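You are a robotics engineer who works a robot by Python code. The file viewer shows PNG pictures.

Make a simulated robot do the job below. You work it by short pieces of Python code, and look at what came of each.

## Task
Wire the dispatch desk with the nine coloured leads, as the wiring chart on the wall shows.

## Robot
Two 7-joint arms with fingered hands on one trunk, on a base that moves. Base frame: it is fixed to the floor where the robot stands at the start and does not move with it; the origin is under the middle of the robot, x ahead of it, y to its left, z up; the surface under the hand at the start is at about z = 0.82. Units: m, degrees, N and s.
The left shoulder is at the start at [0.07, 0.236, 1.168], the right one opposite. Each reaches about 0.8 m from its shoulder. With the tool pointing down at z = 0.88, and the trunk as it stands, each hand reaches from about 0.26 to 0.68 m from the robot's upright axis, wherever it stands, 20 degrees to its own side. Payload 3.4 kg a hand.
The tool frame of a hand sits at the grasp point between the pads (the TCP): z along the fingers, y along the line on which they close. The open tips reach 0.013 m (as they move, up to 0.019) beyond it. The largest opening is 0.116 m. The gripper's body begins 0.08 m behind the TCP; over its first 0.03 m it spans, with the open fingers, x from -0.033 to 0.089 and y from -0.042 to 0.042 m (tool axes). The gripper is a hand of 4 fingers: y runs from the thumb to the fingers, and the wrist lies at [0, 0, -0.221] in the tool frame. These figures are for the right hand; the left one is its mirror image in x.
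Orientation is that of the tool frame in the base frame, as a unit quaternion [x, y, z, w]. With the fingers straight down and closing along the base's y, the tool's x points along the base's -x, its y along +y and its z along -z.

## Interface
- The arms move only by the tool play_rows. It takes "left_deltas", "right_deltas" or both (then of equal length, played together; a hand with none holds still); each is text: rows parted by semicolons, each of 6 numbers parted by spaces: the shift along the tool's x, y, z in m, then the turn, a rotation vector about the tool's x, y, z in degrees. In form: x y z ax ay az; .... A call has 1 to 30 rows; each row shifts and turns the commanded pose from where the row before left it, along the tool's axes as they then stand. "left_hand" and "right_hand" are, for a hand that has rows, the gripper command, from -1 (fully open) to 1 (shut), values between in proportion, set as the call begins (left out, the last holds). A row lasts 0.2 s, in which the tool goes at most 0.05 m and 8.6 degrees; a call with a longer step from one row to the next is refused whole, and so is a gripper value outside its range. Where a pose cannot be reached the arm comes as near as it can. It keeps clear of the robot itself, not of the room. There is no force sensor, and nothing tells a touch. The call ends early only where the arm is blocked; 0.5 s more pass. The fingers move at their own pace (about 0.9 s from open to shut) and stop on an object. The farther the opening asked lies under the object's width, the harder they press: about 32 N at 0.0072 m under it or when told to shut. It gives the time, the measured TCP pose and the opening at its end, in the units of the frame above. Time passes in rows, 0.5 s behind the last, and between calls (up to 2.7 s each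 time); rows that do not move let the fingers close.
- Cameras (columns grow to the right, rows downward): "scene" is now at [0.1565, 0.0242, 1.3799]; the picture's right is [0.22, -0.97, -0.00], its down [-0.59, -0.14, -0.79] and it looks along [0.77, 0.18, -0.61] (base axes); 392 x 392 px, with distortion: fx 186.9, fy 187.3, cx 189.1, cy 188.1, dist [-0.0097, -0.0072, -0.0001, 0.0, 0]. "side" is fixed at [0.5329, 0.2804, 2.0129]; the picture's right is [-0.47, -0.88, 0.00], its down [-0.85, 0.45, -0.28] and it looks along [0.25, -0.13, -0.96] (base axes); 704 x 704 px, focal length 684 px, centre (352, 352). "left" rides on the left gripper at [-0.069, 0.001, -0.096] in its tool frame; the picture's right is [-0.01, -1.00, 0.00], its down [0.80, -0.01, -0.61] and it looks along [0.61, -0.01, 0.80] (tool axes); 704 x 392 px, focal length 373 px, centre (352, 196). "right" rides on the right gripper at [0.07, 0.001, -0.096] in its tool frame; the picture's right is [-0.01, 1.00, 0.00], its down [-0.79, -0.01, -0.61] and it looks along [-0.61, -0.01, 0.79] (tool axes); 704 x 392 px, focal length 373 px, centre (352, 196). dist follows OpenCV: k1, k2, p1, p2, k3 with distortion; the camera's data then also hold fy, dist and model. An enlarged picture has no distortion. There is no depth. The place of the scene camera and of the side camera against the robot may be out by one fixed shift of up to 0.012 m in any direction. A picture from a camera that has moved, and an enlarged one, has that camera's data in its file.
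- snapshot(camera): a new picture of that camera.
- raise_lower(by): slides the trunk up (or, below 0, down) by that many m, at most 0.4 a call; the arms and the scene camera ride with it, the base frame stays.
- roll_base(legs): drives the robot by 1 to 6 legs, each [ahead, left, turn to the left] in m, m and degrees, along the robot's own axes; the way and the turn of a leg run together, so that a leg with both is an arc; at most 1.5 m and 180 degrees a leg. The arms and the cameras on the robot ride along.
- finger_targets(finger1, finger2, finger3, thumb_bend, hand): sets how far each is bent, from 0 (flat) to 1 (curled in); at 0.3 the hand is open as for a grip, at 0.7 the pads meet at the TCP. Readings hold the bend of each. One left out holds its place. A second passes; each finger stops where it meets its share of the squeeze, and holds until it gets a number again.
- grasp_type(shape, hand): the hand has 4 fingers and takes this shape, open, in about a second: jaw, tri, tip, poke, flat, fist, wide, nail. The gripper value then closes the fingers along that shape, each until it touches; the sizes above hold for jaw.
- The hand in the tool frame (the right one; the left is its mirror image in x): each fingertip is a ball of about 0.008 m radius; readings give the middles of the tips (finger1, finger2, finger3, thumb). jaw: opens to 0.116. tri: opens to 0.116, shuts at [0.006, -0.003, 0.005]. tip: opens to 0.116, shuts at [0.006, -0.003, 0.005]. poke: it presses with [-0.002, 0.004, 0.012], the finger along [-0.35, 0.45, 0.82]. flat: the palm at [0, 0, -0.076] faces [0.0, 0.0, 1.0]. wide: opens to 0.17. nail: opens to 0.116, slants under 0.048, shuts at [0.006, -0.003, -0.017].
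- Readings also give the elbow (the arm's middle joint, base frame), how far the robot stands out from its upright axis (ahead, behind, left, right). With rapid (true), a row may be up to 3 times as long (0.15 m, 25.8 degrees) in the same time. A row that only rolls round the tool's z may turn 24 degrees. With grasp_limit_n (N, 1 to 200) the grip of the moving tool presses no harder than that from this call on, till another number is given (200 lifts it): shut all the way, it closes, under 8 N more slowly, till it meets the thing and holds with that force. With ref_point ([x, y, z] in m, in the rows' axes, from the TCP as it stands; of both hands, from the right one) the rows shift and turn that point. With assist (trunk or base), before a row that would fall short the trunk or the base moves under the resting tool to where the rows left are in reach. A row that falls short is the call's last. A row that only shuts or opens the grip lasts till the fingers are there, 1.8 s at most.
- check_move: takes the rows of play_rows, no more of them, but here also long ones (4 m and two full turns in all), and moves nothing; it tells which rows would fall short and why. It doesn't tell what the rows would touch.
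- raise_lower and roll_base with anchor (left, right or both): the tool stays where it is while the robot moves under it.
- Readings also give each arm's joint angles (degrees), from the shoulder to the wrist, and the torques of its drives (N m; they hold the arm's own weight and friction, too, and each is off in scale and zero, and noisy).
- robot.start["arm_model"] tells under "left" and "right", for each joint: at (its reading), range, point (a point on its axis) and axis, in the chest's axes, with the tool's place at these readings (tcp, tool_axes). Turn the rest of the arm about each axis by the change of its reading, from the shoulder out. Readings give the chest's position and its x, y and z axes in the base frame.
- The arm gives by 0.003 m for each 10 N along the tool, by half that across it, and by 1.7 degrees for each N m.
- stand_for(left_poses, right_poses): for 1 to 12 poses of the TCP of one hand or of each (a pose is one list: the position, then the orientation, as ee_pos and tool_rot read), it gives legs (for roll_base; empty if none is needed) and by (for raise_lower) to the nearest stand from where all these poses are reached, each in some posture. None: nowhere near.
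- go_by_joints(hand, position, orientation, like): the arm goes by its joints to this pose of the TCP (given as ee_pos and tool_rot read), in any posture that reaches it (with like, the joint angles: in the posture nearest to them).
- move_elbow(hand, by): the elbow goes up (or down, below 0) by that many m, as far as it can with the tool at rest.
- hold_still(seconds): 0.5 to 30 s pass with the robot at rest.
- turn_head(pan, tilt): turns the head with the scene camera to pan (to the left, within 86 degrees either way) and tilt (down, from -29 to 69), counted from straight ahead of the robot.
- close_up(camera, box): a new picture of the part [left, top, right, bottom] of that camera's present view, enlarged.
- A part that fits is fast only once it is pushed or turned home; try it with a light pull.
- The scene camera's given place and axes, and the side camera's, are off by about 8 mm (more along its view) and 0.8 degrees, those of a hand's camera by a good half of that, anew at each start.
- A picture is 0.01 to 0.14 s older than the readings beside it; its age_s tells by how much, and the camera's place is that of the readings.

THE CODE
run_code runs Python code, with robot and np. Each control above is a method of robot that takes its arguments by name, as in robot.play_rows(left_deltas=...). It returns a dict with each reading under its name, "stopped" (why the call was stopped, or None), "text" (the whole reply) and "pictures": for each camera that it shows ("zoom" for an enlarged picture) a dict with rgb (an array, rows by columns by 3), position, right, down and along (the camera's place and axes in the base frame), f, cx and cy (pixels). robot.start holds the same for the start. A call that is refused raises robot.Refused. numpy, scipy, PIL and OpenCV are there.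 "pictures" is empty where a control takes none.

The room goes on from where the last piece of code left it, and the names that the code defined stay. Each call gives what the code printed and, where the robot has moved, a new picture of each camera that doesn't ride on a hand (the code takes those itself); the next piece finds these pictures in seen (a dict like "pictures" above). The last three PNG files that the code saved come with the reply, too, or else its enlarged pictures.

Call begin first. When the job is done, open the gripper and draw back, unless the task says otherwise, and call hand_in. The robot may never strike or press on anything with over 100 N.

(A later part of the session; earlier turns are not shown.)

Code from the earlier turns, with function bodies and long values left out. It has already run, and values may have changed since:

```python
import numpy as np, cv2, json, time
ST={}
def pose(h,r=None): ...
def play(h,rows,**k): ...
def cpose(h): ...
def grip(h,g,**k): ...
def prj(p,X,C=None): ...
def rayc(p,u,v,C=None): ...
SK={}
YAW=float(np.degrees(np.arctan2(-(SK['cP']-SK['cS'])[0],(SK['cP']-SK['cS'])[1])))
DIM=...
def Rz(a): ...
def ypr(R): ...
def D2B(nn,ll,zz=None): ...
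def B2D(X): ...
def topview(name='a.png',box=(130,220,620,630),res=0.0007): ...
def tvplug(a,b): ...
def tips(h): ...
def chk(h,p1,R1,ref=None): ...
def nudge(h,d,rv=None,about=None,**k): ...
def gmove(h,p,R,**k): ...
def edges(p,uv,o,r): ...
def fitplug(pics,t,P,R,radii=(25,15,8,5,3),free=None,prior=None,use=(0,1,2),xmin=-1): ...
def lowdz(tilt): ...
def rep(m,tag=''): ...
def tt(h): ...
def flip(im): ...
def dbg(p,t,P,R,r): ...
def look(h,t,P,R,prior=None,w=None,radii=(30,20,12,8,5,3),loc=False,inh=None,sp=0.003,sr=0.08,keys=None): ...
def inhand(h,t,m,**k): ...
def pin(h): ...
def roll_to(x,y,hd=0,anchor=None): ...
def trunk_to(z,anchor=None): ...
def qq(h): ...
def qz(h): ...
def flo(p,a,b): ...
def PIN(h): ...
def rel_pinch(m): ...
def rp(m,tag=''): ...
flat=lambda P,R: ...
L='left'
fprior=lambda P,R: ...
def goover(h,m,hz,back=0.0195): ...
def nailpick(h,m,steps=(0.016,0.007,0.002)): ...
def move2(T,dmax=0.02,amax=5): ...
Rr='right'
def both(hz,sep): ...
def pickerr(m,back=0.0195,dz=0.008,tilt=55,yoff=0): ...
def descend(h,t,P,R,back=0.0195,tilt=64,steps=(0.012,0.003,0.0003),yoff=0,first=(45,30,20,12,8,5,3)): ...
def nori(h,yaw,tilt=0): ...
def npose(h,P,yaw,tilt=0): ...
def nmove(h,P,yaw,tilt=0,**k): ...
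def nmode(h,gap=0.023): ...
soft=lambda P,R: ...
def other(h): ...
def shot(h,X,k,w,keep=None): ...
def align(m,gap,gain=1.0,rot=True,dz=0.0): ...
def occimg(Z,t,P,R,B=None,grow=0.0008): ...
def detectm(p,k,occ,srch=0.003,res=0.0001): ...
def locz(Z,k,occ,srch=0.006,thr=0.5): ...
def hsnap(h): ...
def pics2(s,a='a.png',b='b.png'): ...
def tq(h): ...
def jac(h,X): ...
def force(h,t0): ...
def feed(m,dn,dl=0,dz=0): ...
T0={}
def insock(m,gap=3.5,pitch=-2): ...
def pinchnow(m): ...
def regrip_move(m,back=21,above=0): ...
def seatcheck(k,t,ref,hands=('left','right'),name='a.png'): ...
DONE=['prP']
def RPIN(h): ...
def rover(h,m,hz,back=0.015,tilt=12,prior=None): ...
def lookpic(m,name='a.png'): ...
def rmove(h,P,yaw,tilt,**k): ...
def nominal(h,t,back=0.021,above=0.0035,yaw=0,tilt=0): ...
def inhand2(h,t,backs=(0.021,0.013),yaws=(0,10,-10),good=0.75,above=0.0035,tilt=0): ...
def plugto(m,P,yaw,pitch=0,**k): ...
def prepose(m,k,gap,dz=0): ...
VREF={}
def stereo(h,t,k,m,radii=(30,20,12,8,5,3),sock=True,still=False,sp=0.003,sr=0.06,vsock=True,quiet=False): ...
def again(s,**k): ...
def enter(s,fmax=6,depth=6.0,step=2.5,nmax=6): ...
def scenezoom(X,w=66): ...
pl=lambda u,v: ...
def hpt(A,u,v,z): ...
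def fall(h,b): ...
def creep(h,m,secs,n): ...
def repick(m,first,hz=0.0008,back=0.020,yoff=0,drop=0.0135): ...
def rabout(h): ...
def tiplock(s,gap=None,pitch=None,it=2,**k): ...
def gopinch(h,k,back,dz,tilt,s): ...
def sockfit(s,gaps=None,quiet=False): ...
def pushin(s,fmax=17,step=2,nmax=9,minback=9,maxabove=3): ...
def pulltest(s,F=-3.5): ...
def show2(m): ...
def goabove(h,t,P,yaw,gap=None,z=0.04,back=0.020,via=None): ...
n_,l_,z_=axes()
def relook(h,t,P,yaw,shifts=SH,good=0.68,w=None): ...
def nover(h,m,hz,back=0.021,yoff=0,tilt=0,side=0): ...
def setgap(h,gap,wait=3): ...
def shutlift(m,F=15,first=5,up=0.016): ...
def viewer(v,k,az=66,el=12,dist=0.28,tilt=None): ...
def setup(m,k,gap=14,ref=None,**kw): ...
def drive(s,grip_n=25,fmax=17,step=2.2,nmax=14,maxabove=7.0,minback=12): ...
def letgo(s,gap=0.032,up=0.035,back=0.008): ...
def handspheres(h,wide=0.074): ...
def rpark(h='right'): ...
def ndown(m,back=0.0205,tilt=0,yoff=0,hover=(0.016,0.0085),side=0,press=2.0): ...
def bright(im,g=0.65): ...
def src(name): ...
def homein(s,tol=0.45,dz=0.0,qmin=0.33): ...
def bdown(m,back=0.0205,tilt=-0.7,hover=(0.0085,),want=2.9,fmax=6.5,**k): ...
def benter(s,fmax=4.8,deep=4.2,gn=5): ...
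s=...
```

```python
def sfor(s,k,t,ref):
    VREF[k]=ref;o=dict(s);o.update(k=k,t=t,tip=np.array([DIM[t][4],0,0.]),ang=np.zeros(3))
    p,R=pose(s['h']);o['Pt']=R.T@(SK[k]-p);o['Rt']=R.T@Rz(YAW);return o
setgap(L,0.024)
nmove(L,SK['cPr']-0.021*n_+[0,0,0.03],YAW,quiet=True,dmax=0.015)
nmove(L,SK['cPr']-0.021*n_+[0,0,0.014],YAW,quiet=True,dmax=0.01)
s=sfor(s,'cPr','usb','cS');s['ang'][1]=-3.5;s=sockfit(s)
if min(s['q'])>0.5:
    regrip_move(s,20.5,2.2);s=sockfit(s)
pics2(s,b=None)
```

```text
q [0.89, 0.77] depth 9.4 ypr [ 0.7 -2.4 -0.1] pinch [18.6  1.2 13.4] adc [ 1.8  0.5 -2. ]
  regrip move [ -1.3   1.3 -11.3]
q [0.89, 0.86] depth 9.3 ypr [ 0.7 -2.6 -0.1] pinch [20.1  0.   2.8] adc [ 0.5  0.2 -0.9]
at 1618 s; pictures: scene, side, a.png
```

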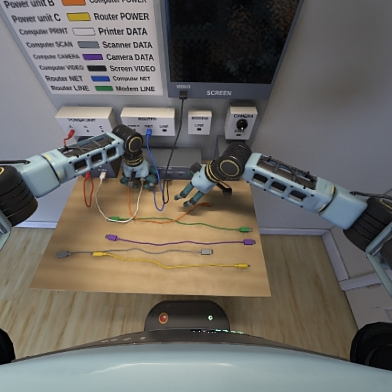

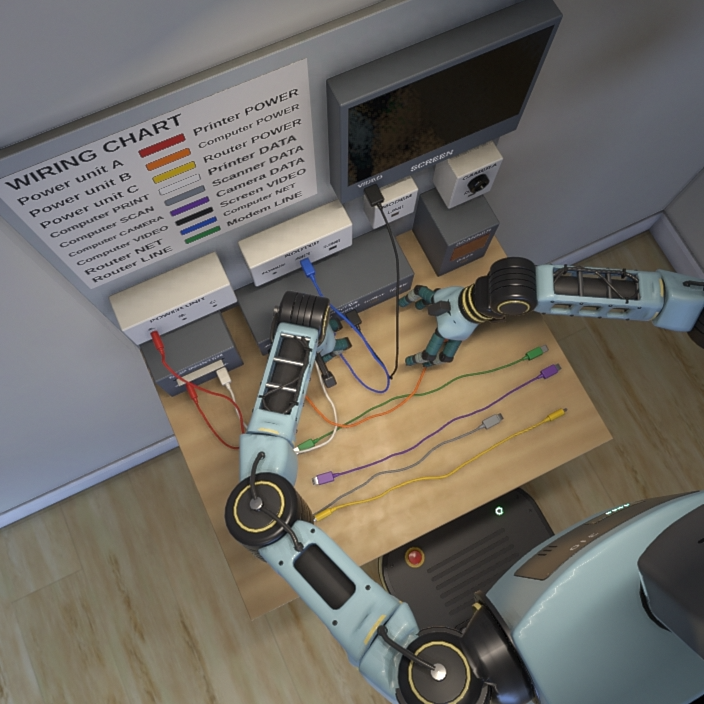

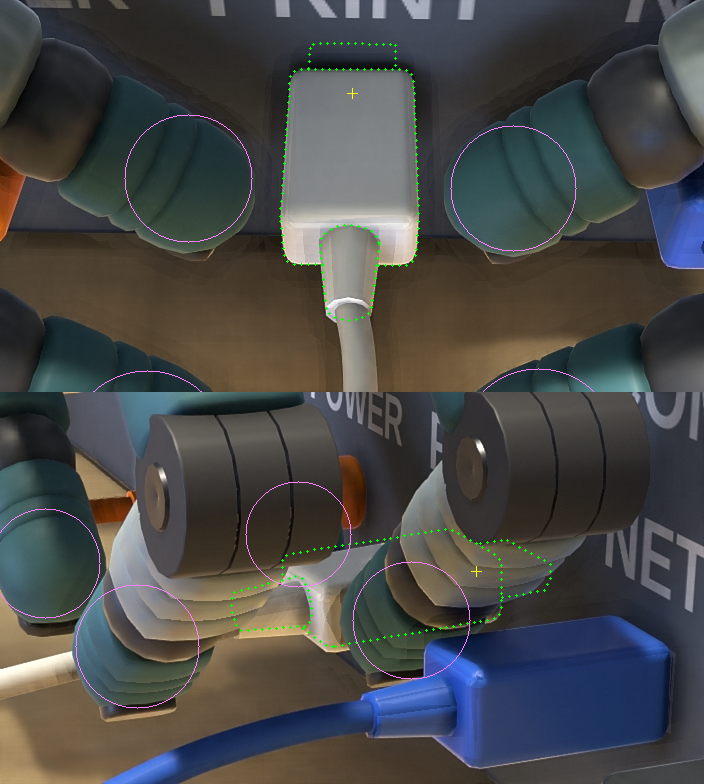

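```python
T0[L]=tq(L)
grip(L,1,grasp_limit_n=5);play(L,[[0]*6]*2,grasp_limit_n=20)
s=sockfit(s);print(force(L,T0[L]))
for i in range(4):
    if s['ang'][1]>-1 or force(L,T0[L])[2]>5: break
    feed(s,0,0,1.2);s=sockfit(s)
for i in range(6):
    feed(s,2.2)
    if force(L,T0[L])[0]>10: break
s=sockfit(s)
s=pulltest(s,F=-3);feed(s,1.5)
s=letgo(s,gap=0.024,up=0.035,back=0.008)
r=seatcheck('cPr','usb','cS',hands=('right',),name='b.png')
```

```text
q [0.77, 0.48] depth 9.2 ypr [ 0.9 -2.5  0.2] pinch [21.1  0.   2.8] adc [ 0.1  1.5 -0. ]
[-0.4 -0.   2.5]
  fed 0 moved [0.  0.  0.6] F [-0.2  0.2  4.2]
q [0.79, 0.55] depth 9.4 ypr [ 1.  -0.8  0.3] pinch [20.5  0.   2.3] adc [ 0.4  1.6 -0.1]
  fed 2.2 moved [-1.3  0.6  0.6] F [5.2 0.5 3.1]
  fed 2.2 moved [ 1.8 -0.8  0.7] F [10.9  0.5  2.4]
q [0.79, 0.43] depth 8.9 ypr [ 0.   1.4 -0.1] pinch [19.7  0.1  2.1] adc [-0.1  1.6 -1.6]
  fed -3.5 moved [-0.5 -0.  -0.2] F [3.9 0.  2.9]
  fed -2 moved [-0.3 -1.2  0.1] F [-0.  -1.1  2.5]
  fed -2 moved [-1.2 -0.   0.1] F [-7.1 -0.9  4.4]
q [0.78, 0.4] depth 9.0 ypr [1.1 1.1 0.4] pinch [20.9  0.   2.4] adc [ 0.3  1.6 -0.5]
  fed 1.5 moved [0.2 0.8 0.6] F [-4.2 -0.3  4.2]
  fed 1.5 moved [ 0.3  0.1 -0.1] F [-0.9 -0.1  2.5]
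q [0.88, 0.78] depth 9.7 ypr [0.7 3.2 0.1] pinch [30.1 -0.4 34.9] adc [ 1.8  0.8 -0.9]
right ref 0.7 q [0.77] shoulder n/l/z [ 0.47 -0.26 -0.14] [0.7 1.4 0.3]
at 1628 s; pictures: scene, side, a.png, b.png
```

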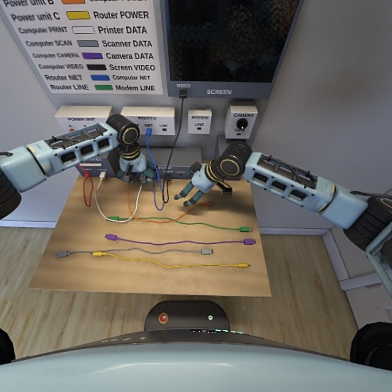

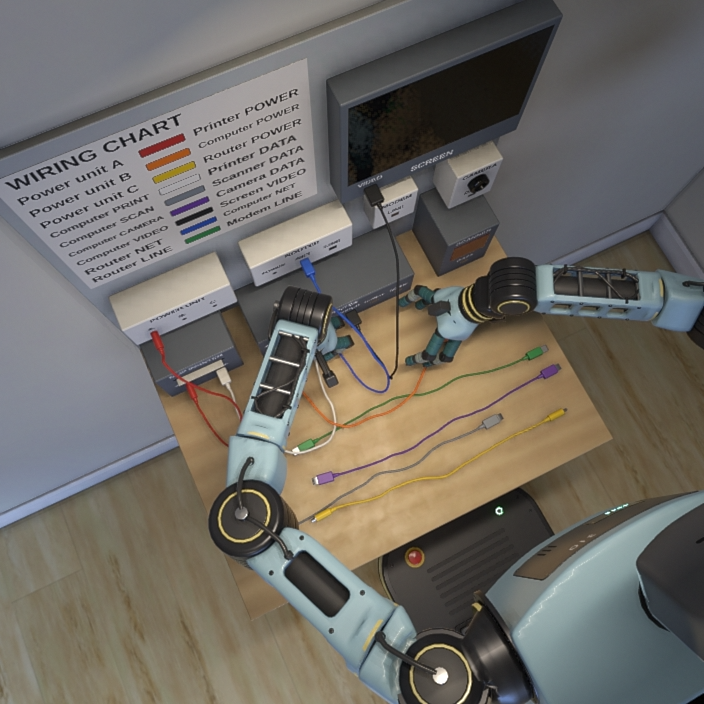

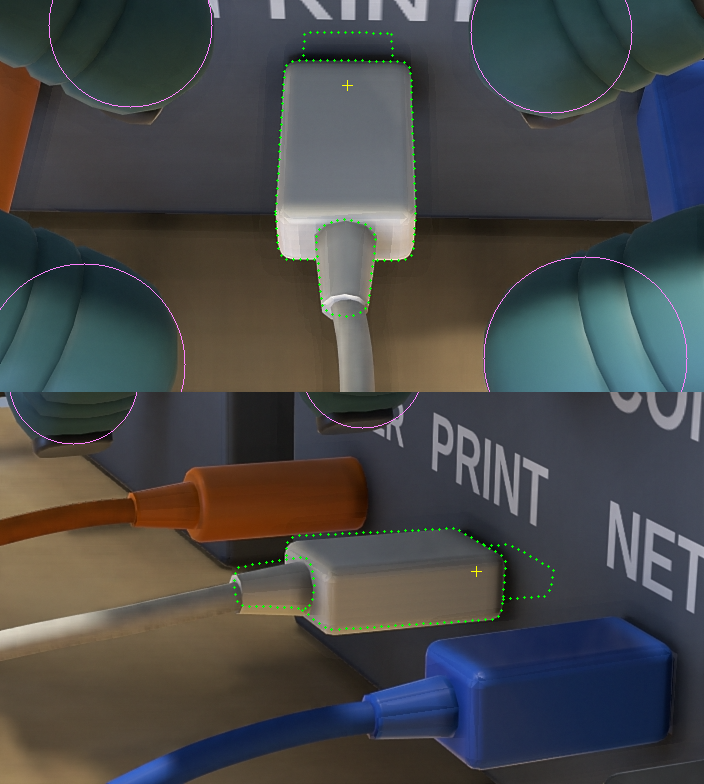

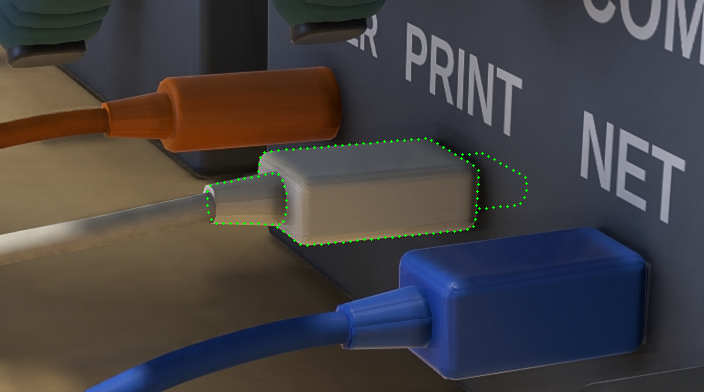

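```python
nmove(L,D2B(0.82,0.27,0.93),YAW,quiet=True,dmax=0.02)
p,R=cpose(Rr);gmove(Rr,p-0.08*l_+[0,0,0.06],R,quiet=True);gmove(Rr,*rpark(),quiet=True)
nmove(L,D2B(0.72,0.32,1.06),YAW,quiet=True)
nmove(L,D2B(0.66,0.46,1.10),YAW,quiet=True)
topview('a.png')
```

```text
at 1635 s; pictures: scene, side, a.png
```

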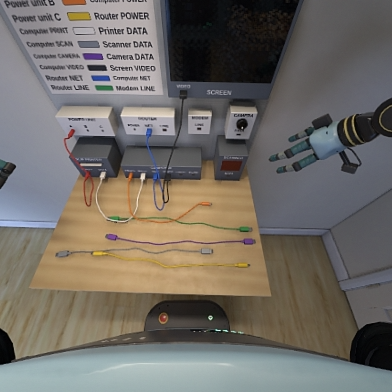

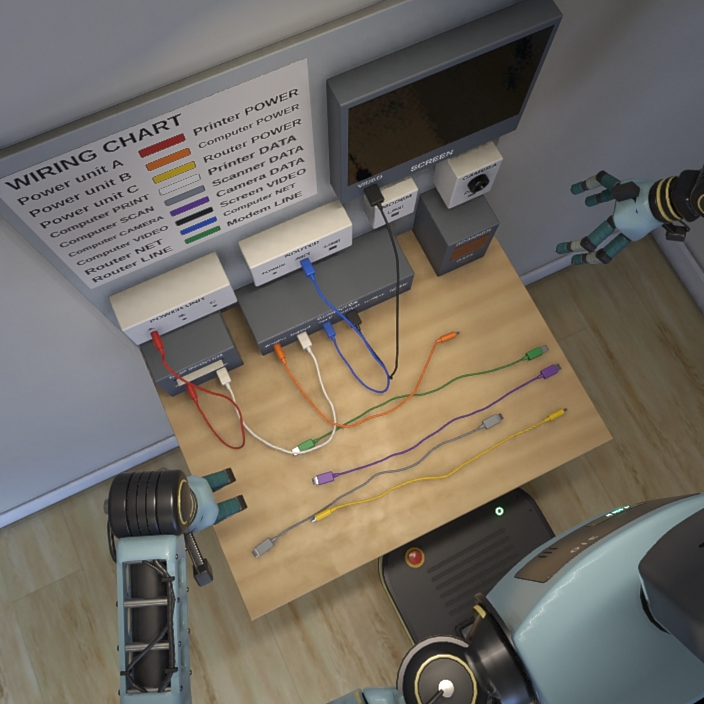

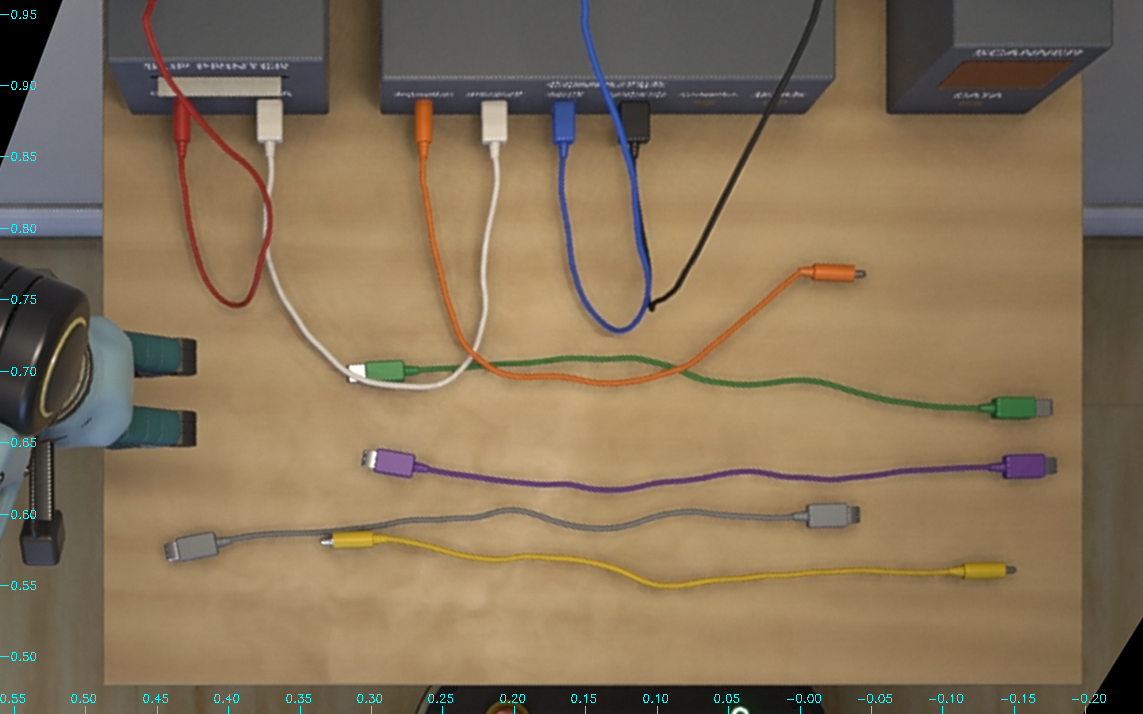

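```python
P,yw=tvplug((854,273),(814,271));print(B2D(P),yw)
roll_to(0.22,-0.15)
nmove(L,D2B(0.62,0.10,1.02),-60,quiet=True)
nmode(L,0.034)
nmove(L,D2B(0.66,-0.03,0.93),yw+8,quiet=True)
G=P-0.02*Rz(yw)[:,0];G[2]=0.868
nmove(L,G,yw+8,dmax=0.025)
m=relook(L,'bar',P,yw,w=200);lookpic(m)
```

```text
[ 0.7684 -0.0381  0.8239] -95.41977973659773
base (0.224, -0.1495, -1.0) None
tips [[-19.4, 23.8, -17.7], [18.9, 23.8, -16.8], [18.7, -23.7, -17.3], [-19.3, -24.4, -16.8]]
left err mm [ 0.2  1.5 -1.3] deg [-0.2  0.1 -0.2] q [68, 23, -86, 68, 73, -78, -131] elbow [0.54 0.16 1.14]
q [0.78] nl [ 0.7667 -0.0385] yaw -95.4 pinch [17.  -0.4 42.2]
at 1647 s; pictures: scene, side, a.png
```

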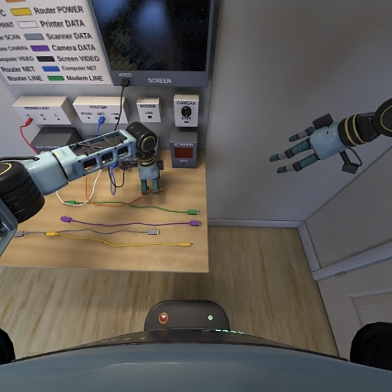

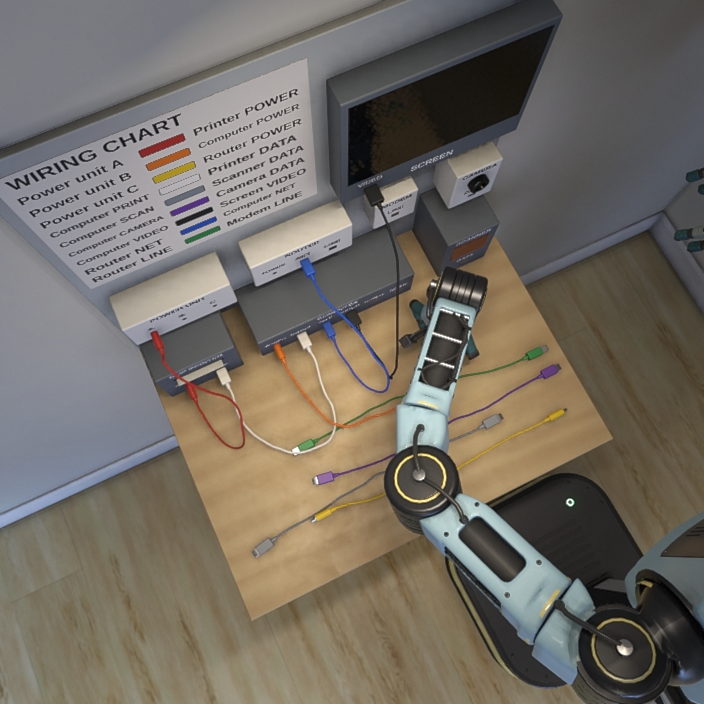

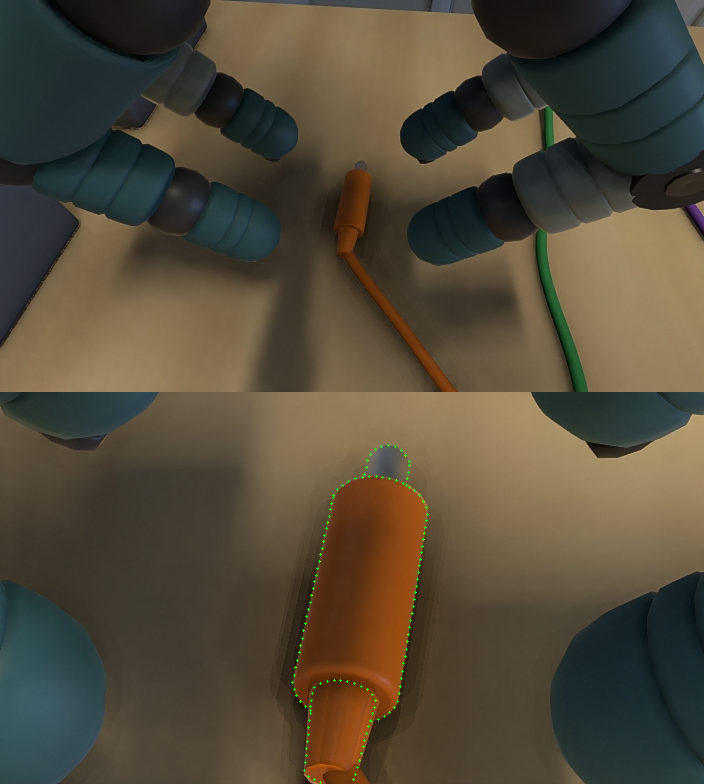

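```python
m=nover(L,m,0.017,back=0.0205,tilt=-0.7,yoff=5)
m=bdown(m,yoff=5,fmax=4.5);lookpic(m)
```

```text
q [0.83] nl [ 0.7672 -0.0373] yaw -95.3 pinch [21.4 -0.3 16.5]
q [0.81] nl [ 0.7667 -0.0373] yaw -95.3 pinch [20.3  0.2  7.5]
q [0.83] nl [ 0.7664 -0.0378] yaw -95.3 pinch [20.7 -1.   4.5]
   Fz -2.8
q [0.83] nl [ 0.7664 -0.0378] yaw -95.3 pinch [20.8 -0.9  4.4]
   Fz -5.1
at 1650 s; pictures: scene, side, a.png
```

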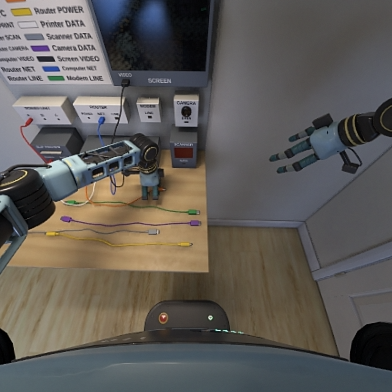

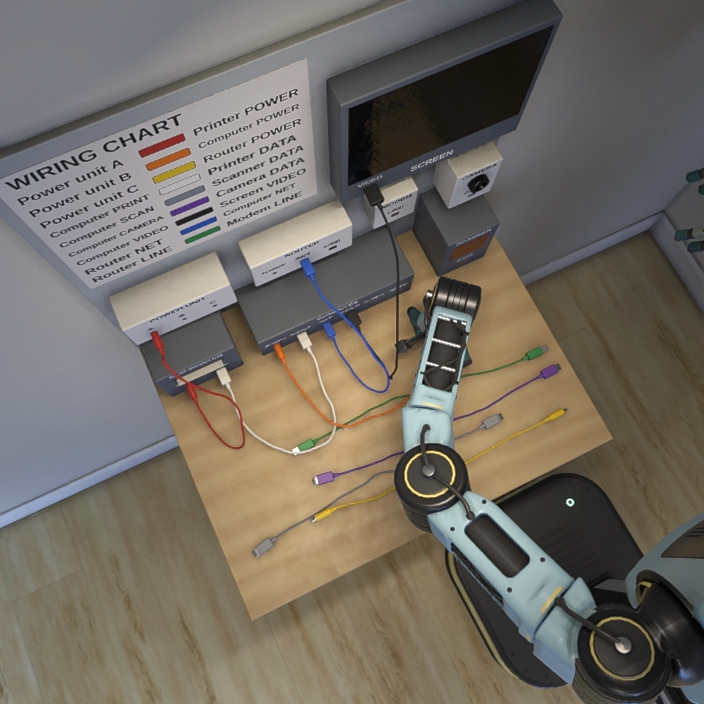

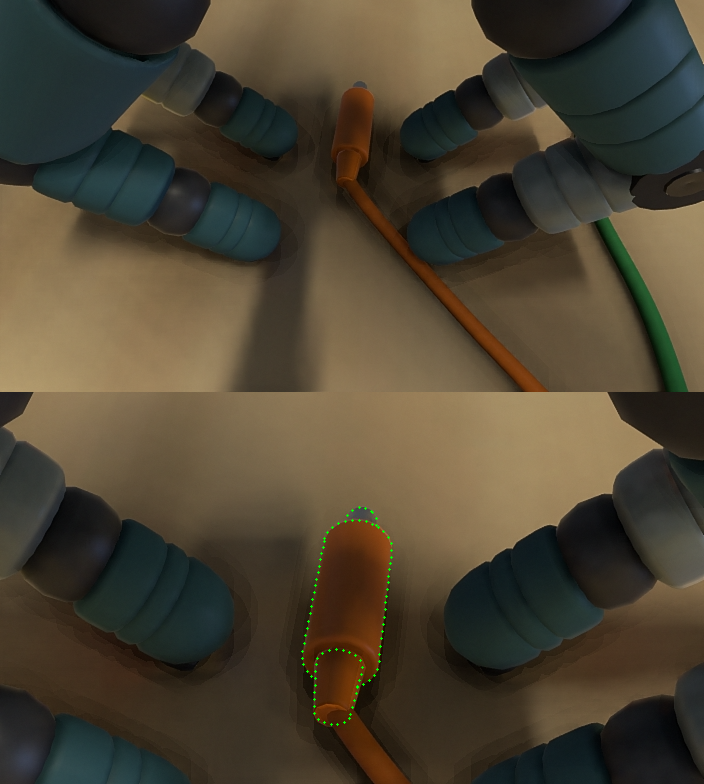

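```python
grip(L,1,grasp_limit_n=2);print((tips(L)*1000).round(1).tolist(),ST['clock'])
play(L,[[0]*6]);print((tips(L)*1000).round(1).tolist())
m=relook(L,'bar',m['P'],ypr(m['R'])[0]);lookpic(m)
```

```text
[[-18.9, 14.5, -17.7], [19.2, 16.4, -18.5], [18.6, -16.6, -18.2], [-19.0, -15.2, -17.0]] 1651.0
[[-19.6, 7.9, -16.1], [19.1, 12.4, -18.2], [18.9, -13.2, -19.4], [-18.5, -5.3, -17.2]]
q [0.81] nl [ 0.769  -0.0386] yaw -88.5 pinch [21.3  0.3  4.9]
at 1652 s; pictures: scene, side, a.png
```

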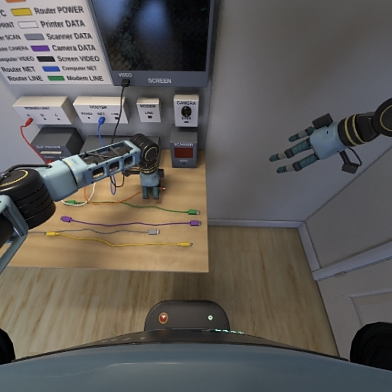

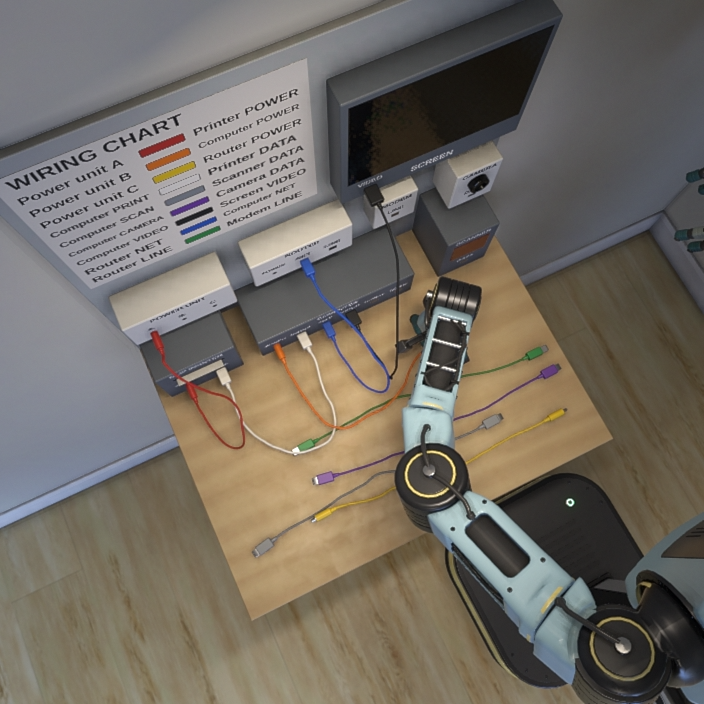

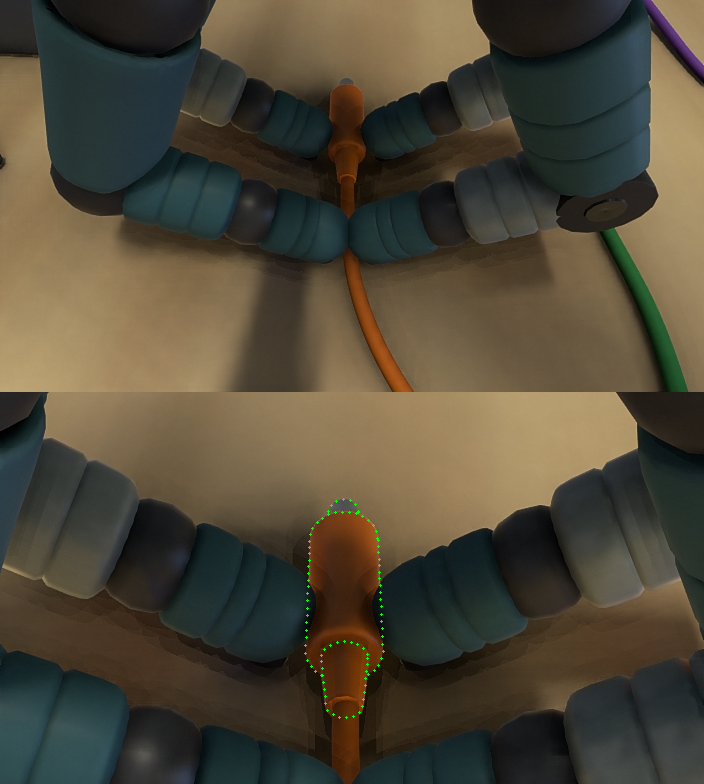

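```python
def blift(m):
    h=m['h']
    for i in range(2):
        nudge(h,[0,0,0.008],dmax=0.008);m=inhand(h,m['t'],m);print(m['q'],rel_pinch(m),ypr(m['R']),(tips(h)*1000).round(1)[:,1])
    return m
m=blift(m);lookpic(m)
```

```text
[0.78] [21.62  0.3   5.63] [-88.74   1.19  -0.15] [  7.9  12.4 -13.2  -5.3]
[0.86] [22.03  0.32  6.11] [-88.57   0.86  -0.06] [  7.9  12.4 -13.2  -5.3]
at 1655 s; pictures: scene, side, a.png
```

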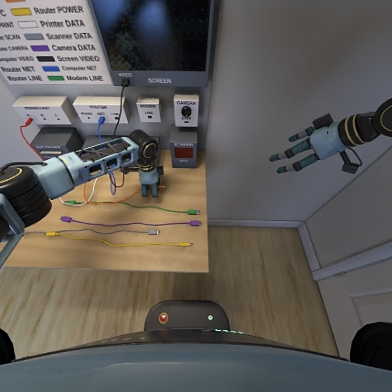

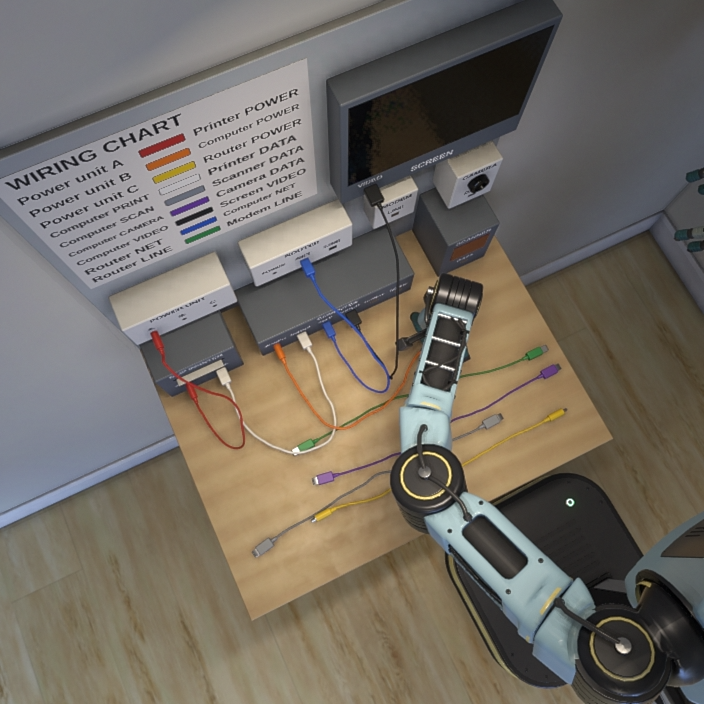

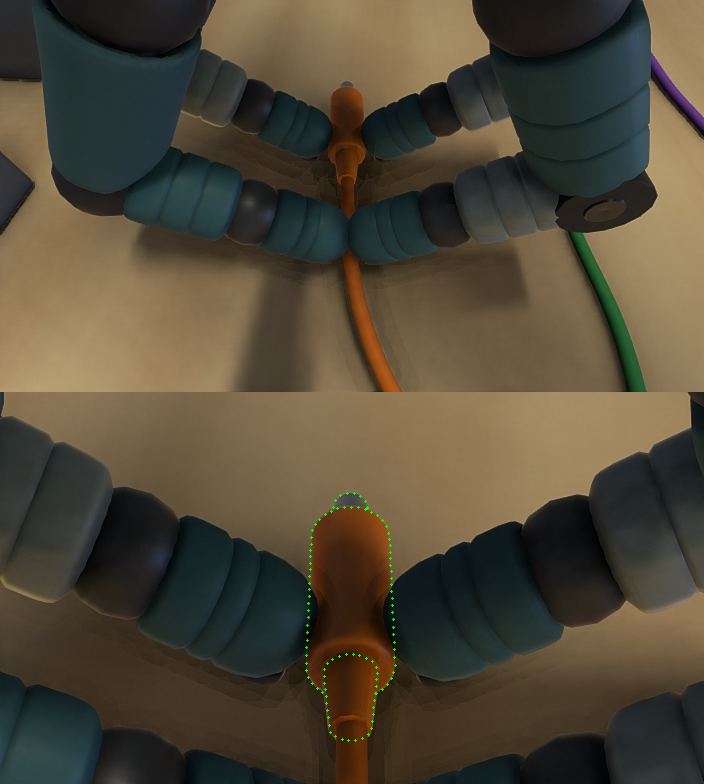

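```python
def held(m):
    m=inhand(m['h'],m['t'],m);print(ST['clock'],m['q'],rel_pinch(m),ypr(m['R']),(tips(m['h'])*1000).round(1)[:,1]);return m
plugto(m,D2B(0.70,-0.02,0.88),-85,quiet=True,dmax=0.025)
plugto(m,D2B(0.63,0.04,0.95),-72,quiet=True,dmax=0.03)
m=held(m)
roll_to(0.29,0.11)
m=held(m)
plugto(m,D2B(0.77,0.33,1.03),-25,quiet=True,dmax=0.03)
m=held(m);lookpic(m)
for az,el,dist in [(66,5,0.42),(72,8,0.42),(60,8,0.30)]:
    T=viewer(Rr,'pB',az=az,el=el,dist=dist,tilt=30);print(az,el,chk(Rr,*T)['text'][:22])
```

```text
1658.2 [0.82] [22.03  0.28  5.98] [-71.92   0.28  -0.19] [  7.9  12.4 -13.2  -5.3]
base (0.2859, 0.1058, -1.1) None
1660.9 [0.84] [21.81  0.29  5.69] [-72.1   -0.05   0.39] [  7.9  12.4 -13.2  -5.3]
1663.3 [0.85] [22.47  0.34  7.  ] [-25.08  -1.65   0.35] [  7.9  12.4 -13.2  -5.3]
viewer [0.799 0.09  1.001] [(76.2, 'router', 1), (86.6, 'modem', 1)]
66 5 every row is in reach

viewer [0.83  0.082 1.023] [(44.9, 'router', 1), (53.7, 'modem', 1)]
72 8 every row is in reach

viewer [0.825 0.211 1.006] [(50.3, 'router', 1), (92.8, 'power', 0)]
60 8 every row is in reach
at 1663 s; pictures: scene, side, a.png
```

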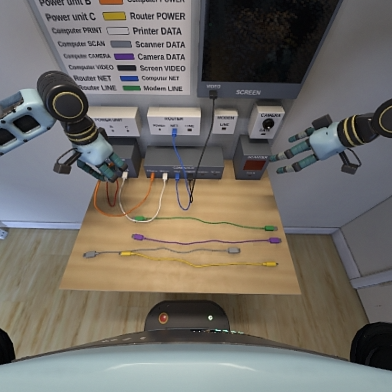

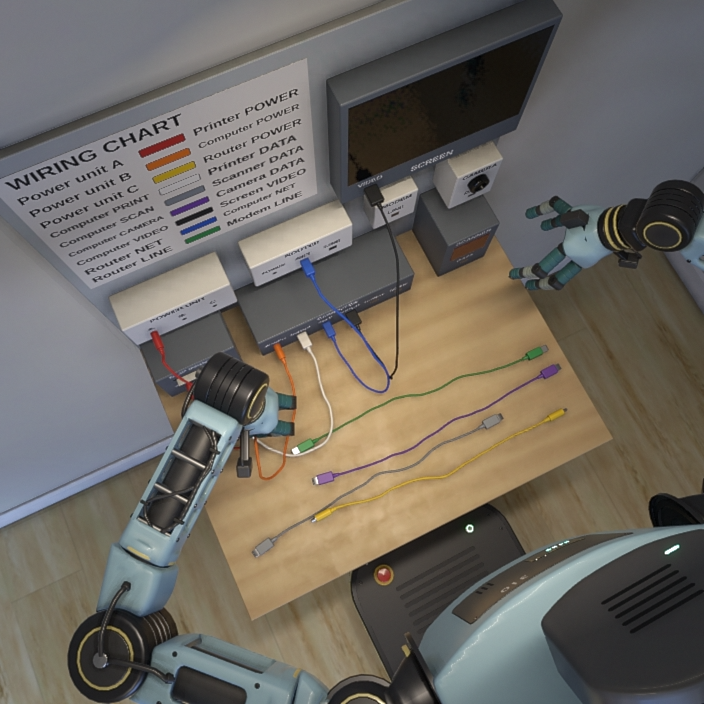

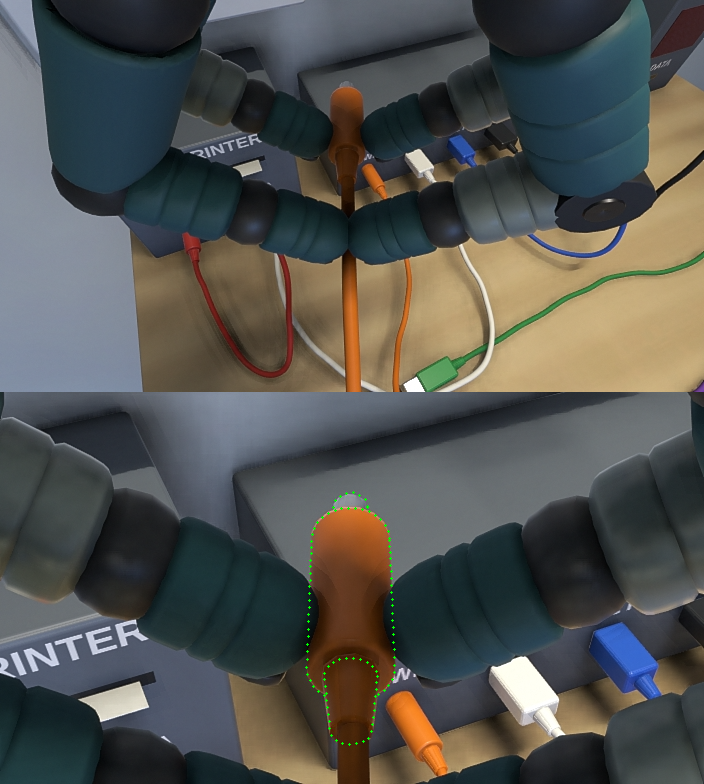

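```python
plugto(m,D2B(0.86,0.37,1.025),YAW,quiet=True,dmax=0.03)
m=held(m)
s=setup(m,'pB',gap=14,ref='pC',az=72,el=7,dist=0.49,tilt=30)
pics2(s)
```

```text
1666.3 [0.89] [22.04  0.31  6.1 ] [-2.58  1.24  0.15] [  7.9  12.4 -13.2  -5.3]
viewer [0.811 0.014 1.024] [(69.3, 'modem', 1), (71.5, 'scanner', 2)]
left [ 0.4 -2.7 -1.5] [ 0.  -0.2  0.1] [79, 35, -74, 66, 78, -96, -64]
right [-1.  -1.4 -0.5] [0.2 0.2 0.1] [64, 46, -60, 98, 87, -76, -118]
q [0.94, 0.38] sock 0.95 False False tip [-15.7   1.3   0.6] ypr [-0.1  0.5 -0. ] pinch [21.2  0.3  5.4]
at 1669 s; pictures: scene, side, a.png, b.png
```

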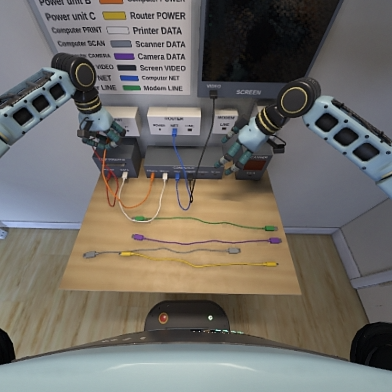

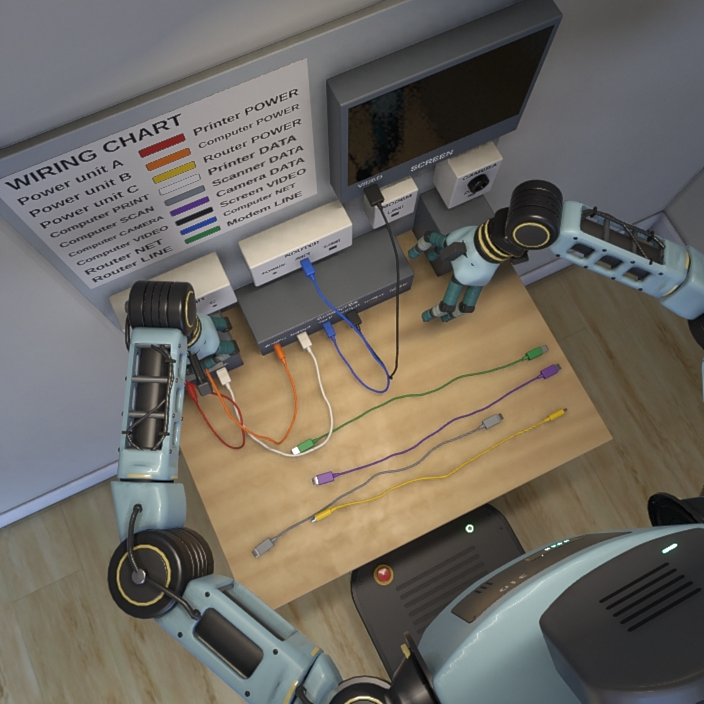

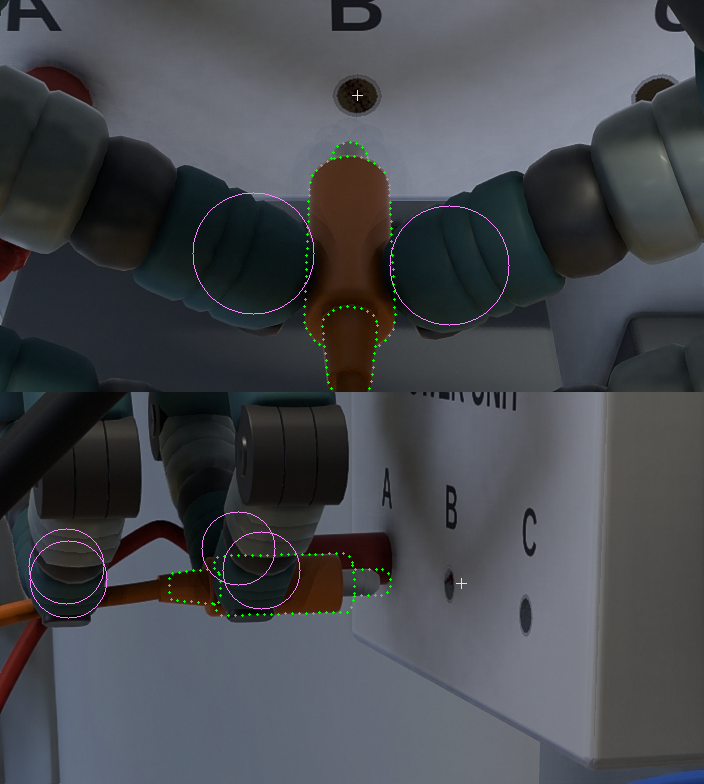

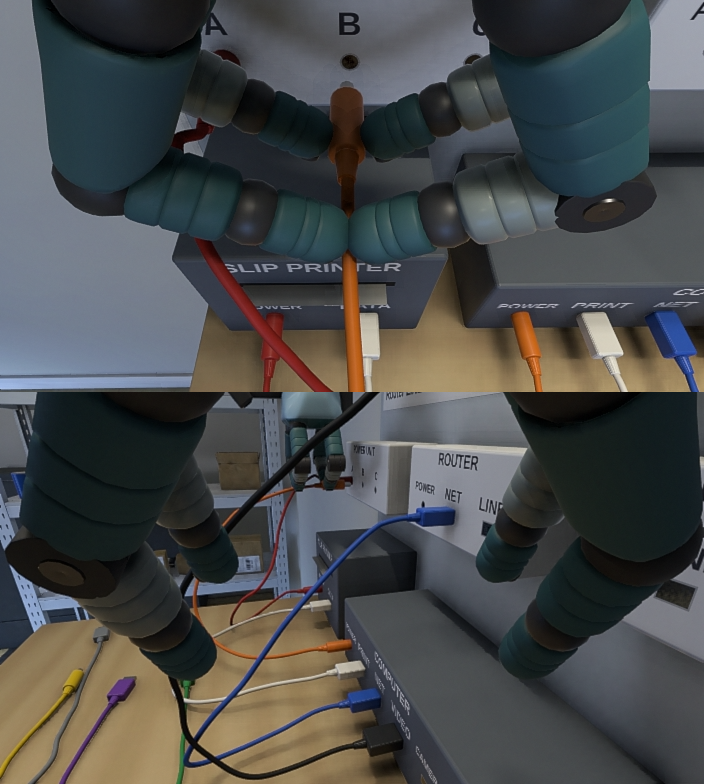

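```python
code41='''
def blobloc(Z,k,occ,srch=0.006):
    if k not in ('pA','pB','pC','rP','cP','prP'): return False
    g=cv2.GaussianBlur(Z['rgb'].astype(np.float32).mean(2),(0,0),1.0)
    a=np.linspace(0,2*np.pi,24,endpoint=False);ring=prj(Z,SK[k]+0.0034*(np.cos(a)[:,None]*l_+np.sin(a)[:,None]*z_))
    c=prj(Z,SK[k]);w,hh=np.ptp(ring,axis=0);ppm=hh/0.0068
    if hh>60: return False
    ks=int(w*1.6)|1;bg=cv2.morphologyEx(g,cv2.MORPH_CLOSE,np.ones((1,ks),np.uint8));d=(bg-g)/np.maximum(bg,1)
    n,lab,st,cen=cv2.connectedComponentsWithStats((d>0.2).astype(np.uint8));best=None
    for i in range(1,n):
        x,y,ww,h2,ar=st[i]
        if not(0.7*hh<h2<1.35*hh and 0.55*w<ww<1.6*w and ar>0.6*ww*h2): continue
        cc=np.array([x+(ww-1)/2,y+(h2-1)/2])*0.5+0.5*cen[i];e=np.linalg.norm(cc-c)
        if e<srch*ppm and not occ[max(y-2,0):y+h2+2,max(x-2,0):x+ww+2].any() and (best is None or e<best[0]): best=(e,cc)
    if best is None: return False
    o,dd=rayc(Z,*best[1]);Z['dc']=Z.get('dc',np.zeros(3))+(SK[k]-o)-dd*((SK[k]-o)@dd);return 0.51
def locz(Z,k,occ,srch=0.006,thr=0.5):
    for sr in (srch,0.001):
        r=detectm(Z,k,occ,srch=sr)
        if not(r and r[1]>thr): return blobloc(Z,k,occ,srch)
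        o,d=rayc(Z,*r[0]);Z['dc']=Z.get('dc',np.zeros(3))+(SK[k]-o)-d*((SK[k]-o)@d)
    return round(float(r[1]),2)
'''
open('lib41.py','w').write(code41);exec(code41)
s=stereo(L,'bar','pB',{k:m[k] for k in ('Pt','Rt','t','h')},radii=(30,20,12,8,5,3))
pics2(s,b=None)
```

```text
q [0.97, 0.86] sock 0.95 0.89 True tip [-15.5   1.4   0.7] ypr [-0.1  0.3 -0.1] pinch [21.3  0.3  5.4]
at 1669 s; pictures: a.png
```

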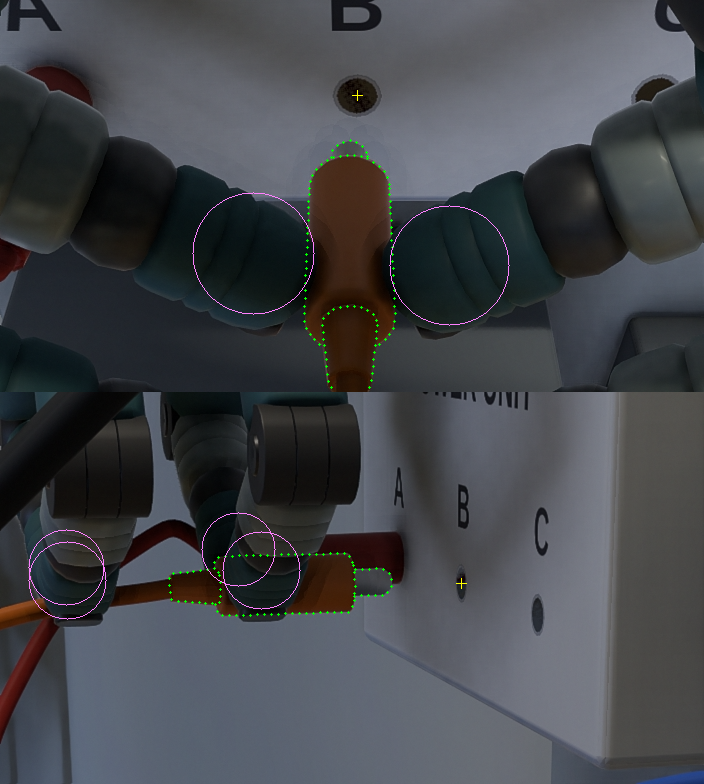

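```python
try:
    s=homein(s)
    s=benter(s)
finally: pics2(s,b=None)
```

```text
q [0.69, 0.88] sock 0.92 0.75 True tip [-7.3 -0.8  1.3] ypr [ 0.1 -0.2 -0.1] pinch [20.8  0.4  4.9]
q [0.94, 0.64] sock 0.93 0.73 True tip [-4.2  0.1 -0.2] ypr [ 0.  -0.3 -0.1] pinch [21.4  0.3  5.7]
  fed 2.0 moved [2.4 0.1 1.2] F [-0.2  0.2  0.6]
q [0.83, 0.74] sock 0.91 False True tip [-2.2 -0.2  0.1] ypr [-0.  -0.2 -0.1] pinch [21.3  0.3  5.3]
  fed 2.0 moved [-0.1 -0.8 -0.6] F [ 0.9 -0.2 -1.3]
q [0.87, 0.49] sock 0.78 False True tip [-1.  -0.2  0. ] ypr [ 0.3 -0.4 -0. ] pinch [20.6  0.4  4.8]
  fed 2.0 moved [3.1 0.3 0.3] F [ 3.1  0.  -1.1]
q [0.82, 0.87] depth 1.4 ypr [ 0.1 -1.1 -0. ] pinch [21.1  0.2  4.9] adc [-0.5  1.8 -0.2]
  fed 2.0 moved [ 0.8  0.5 -0. ] F [ 4.6  0.  -0.1]
q [0.83, 0.86] depth 2.5 ypr [-0.4 -0.7 -0. ] pinch [21.   0.2  4.9] adc [-1.6  1.1  0.1]
  fed 2.0 moved [1.1 0.2 0.5] F [ 6.5  0.  -0.3]
q [0.82, 0.91] depth 3.7 ypr [-0.1 -0.9 -0. ] pinch [20.6  0.2  4.9] adc [-1.   0.9 -0.4]
at 1675 s; pictures: scene, side, a.png
```

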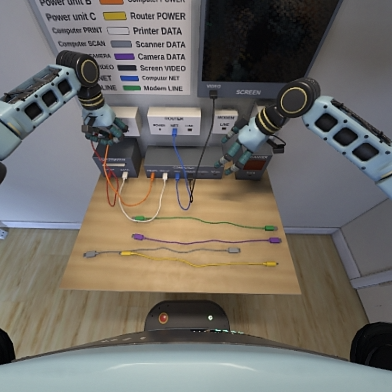

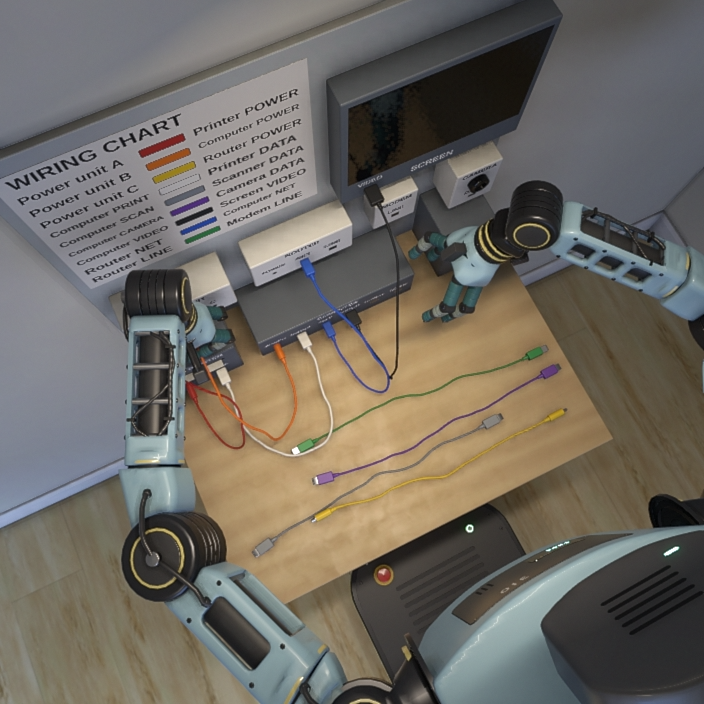

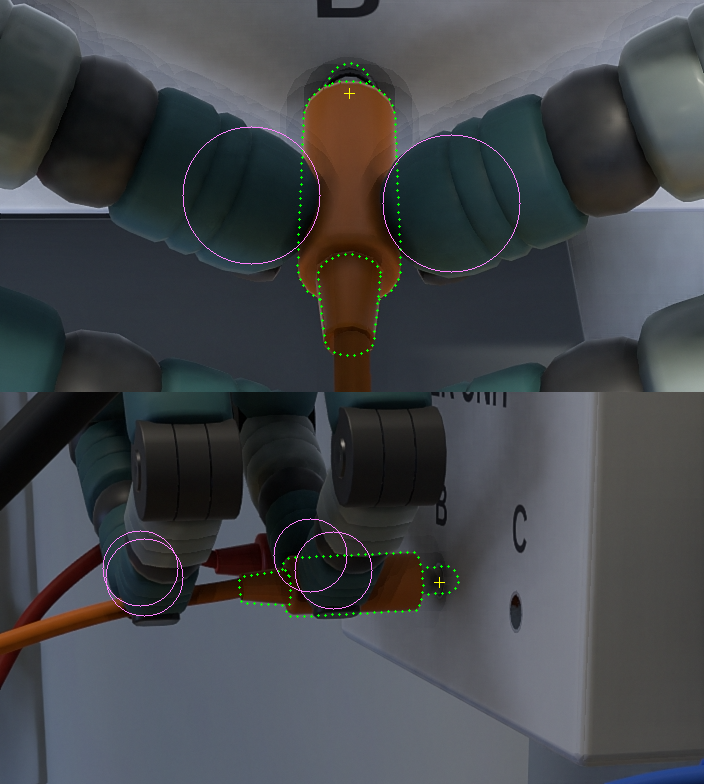

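```python
feed(s,-2.5)
setgap(L,0.016);print((tips(L)*1000).round(1)[:,1])
s=sockfit(s)
t0=tq(L)
regrip_move(s,20.5,-1.5)
s=sockfit(s);print(force(L,t0));pics2(s,b=None)
```

```text
fed -2.5 moved [-0.2 -0.4 -0.4] F [ 3.2 -0.   0.1]
[ 16.1  16.1 -15.2 -16. ]
q [0.82, 0.82] depth 3.9 ypr [ 0.7 -3.6 -0. ] pinch [21.1  1.2  5.9] adc [-1.2  1.1 -0. ]
  regrip move [ 1.   1.2 -7.4]
q [0.81, 0.85] depth 3.8 ypr [ 0.8 -3.8 -0. ] pinch [21.   0.5 -0.6] adc [-1.1  1.1 -0.5]
[ 0.3 -0.1 -0.7]
at 1679 s; pictures: scene, side, a.png
```

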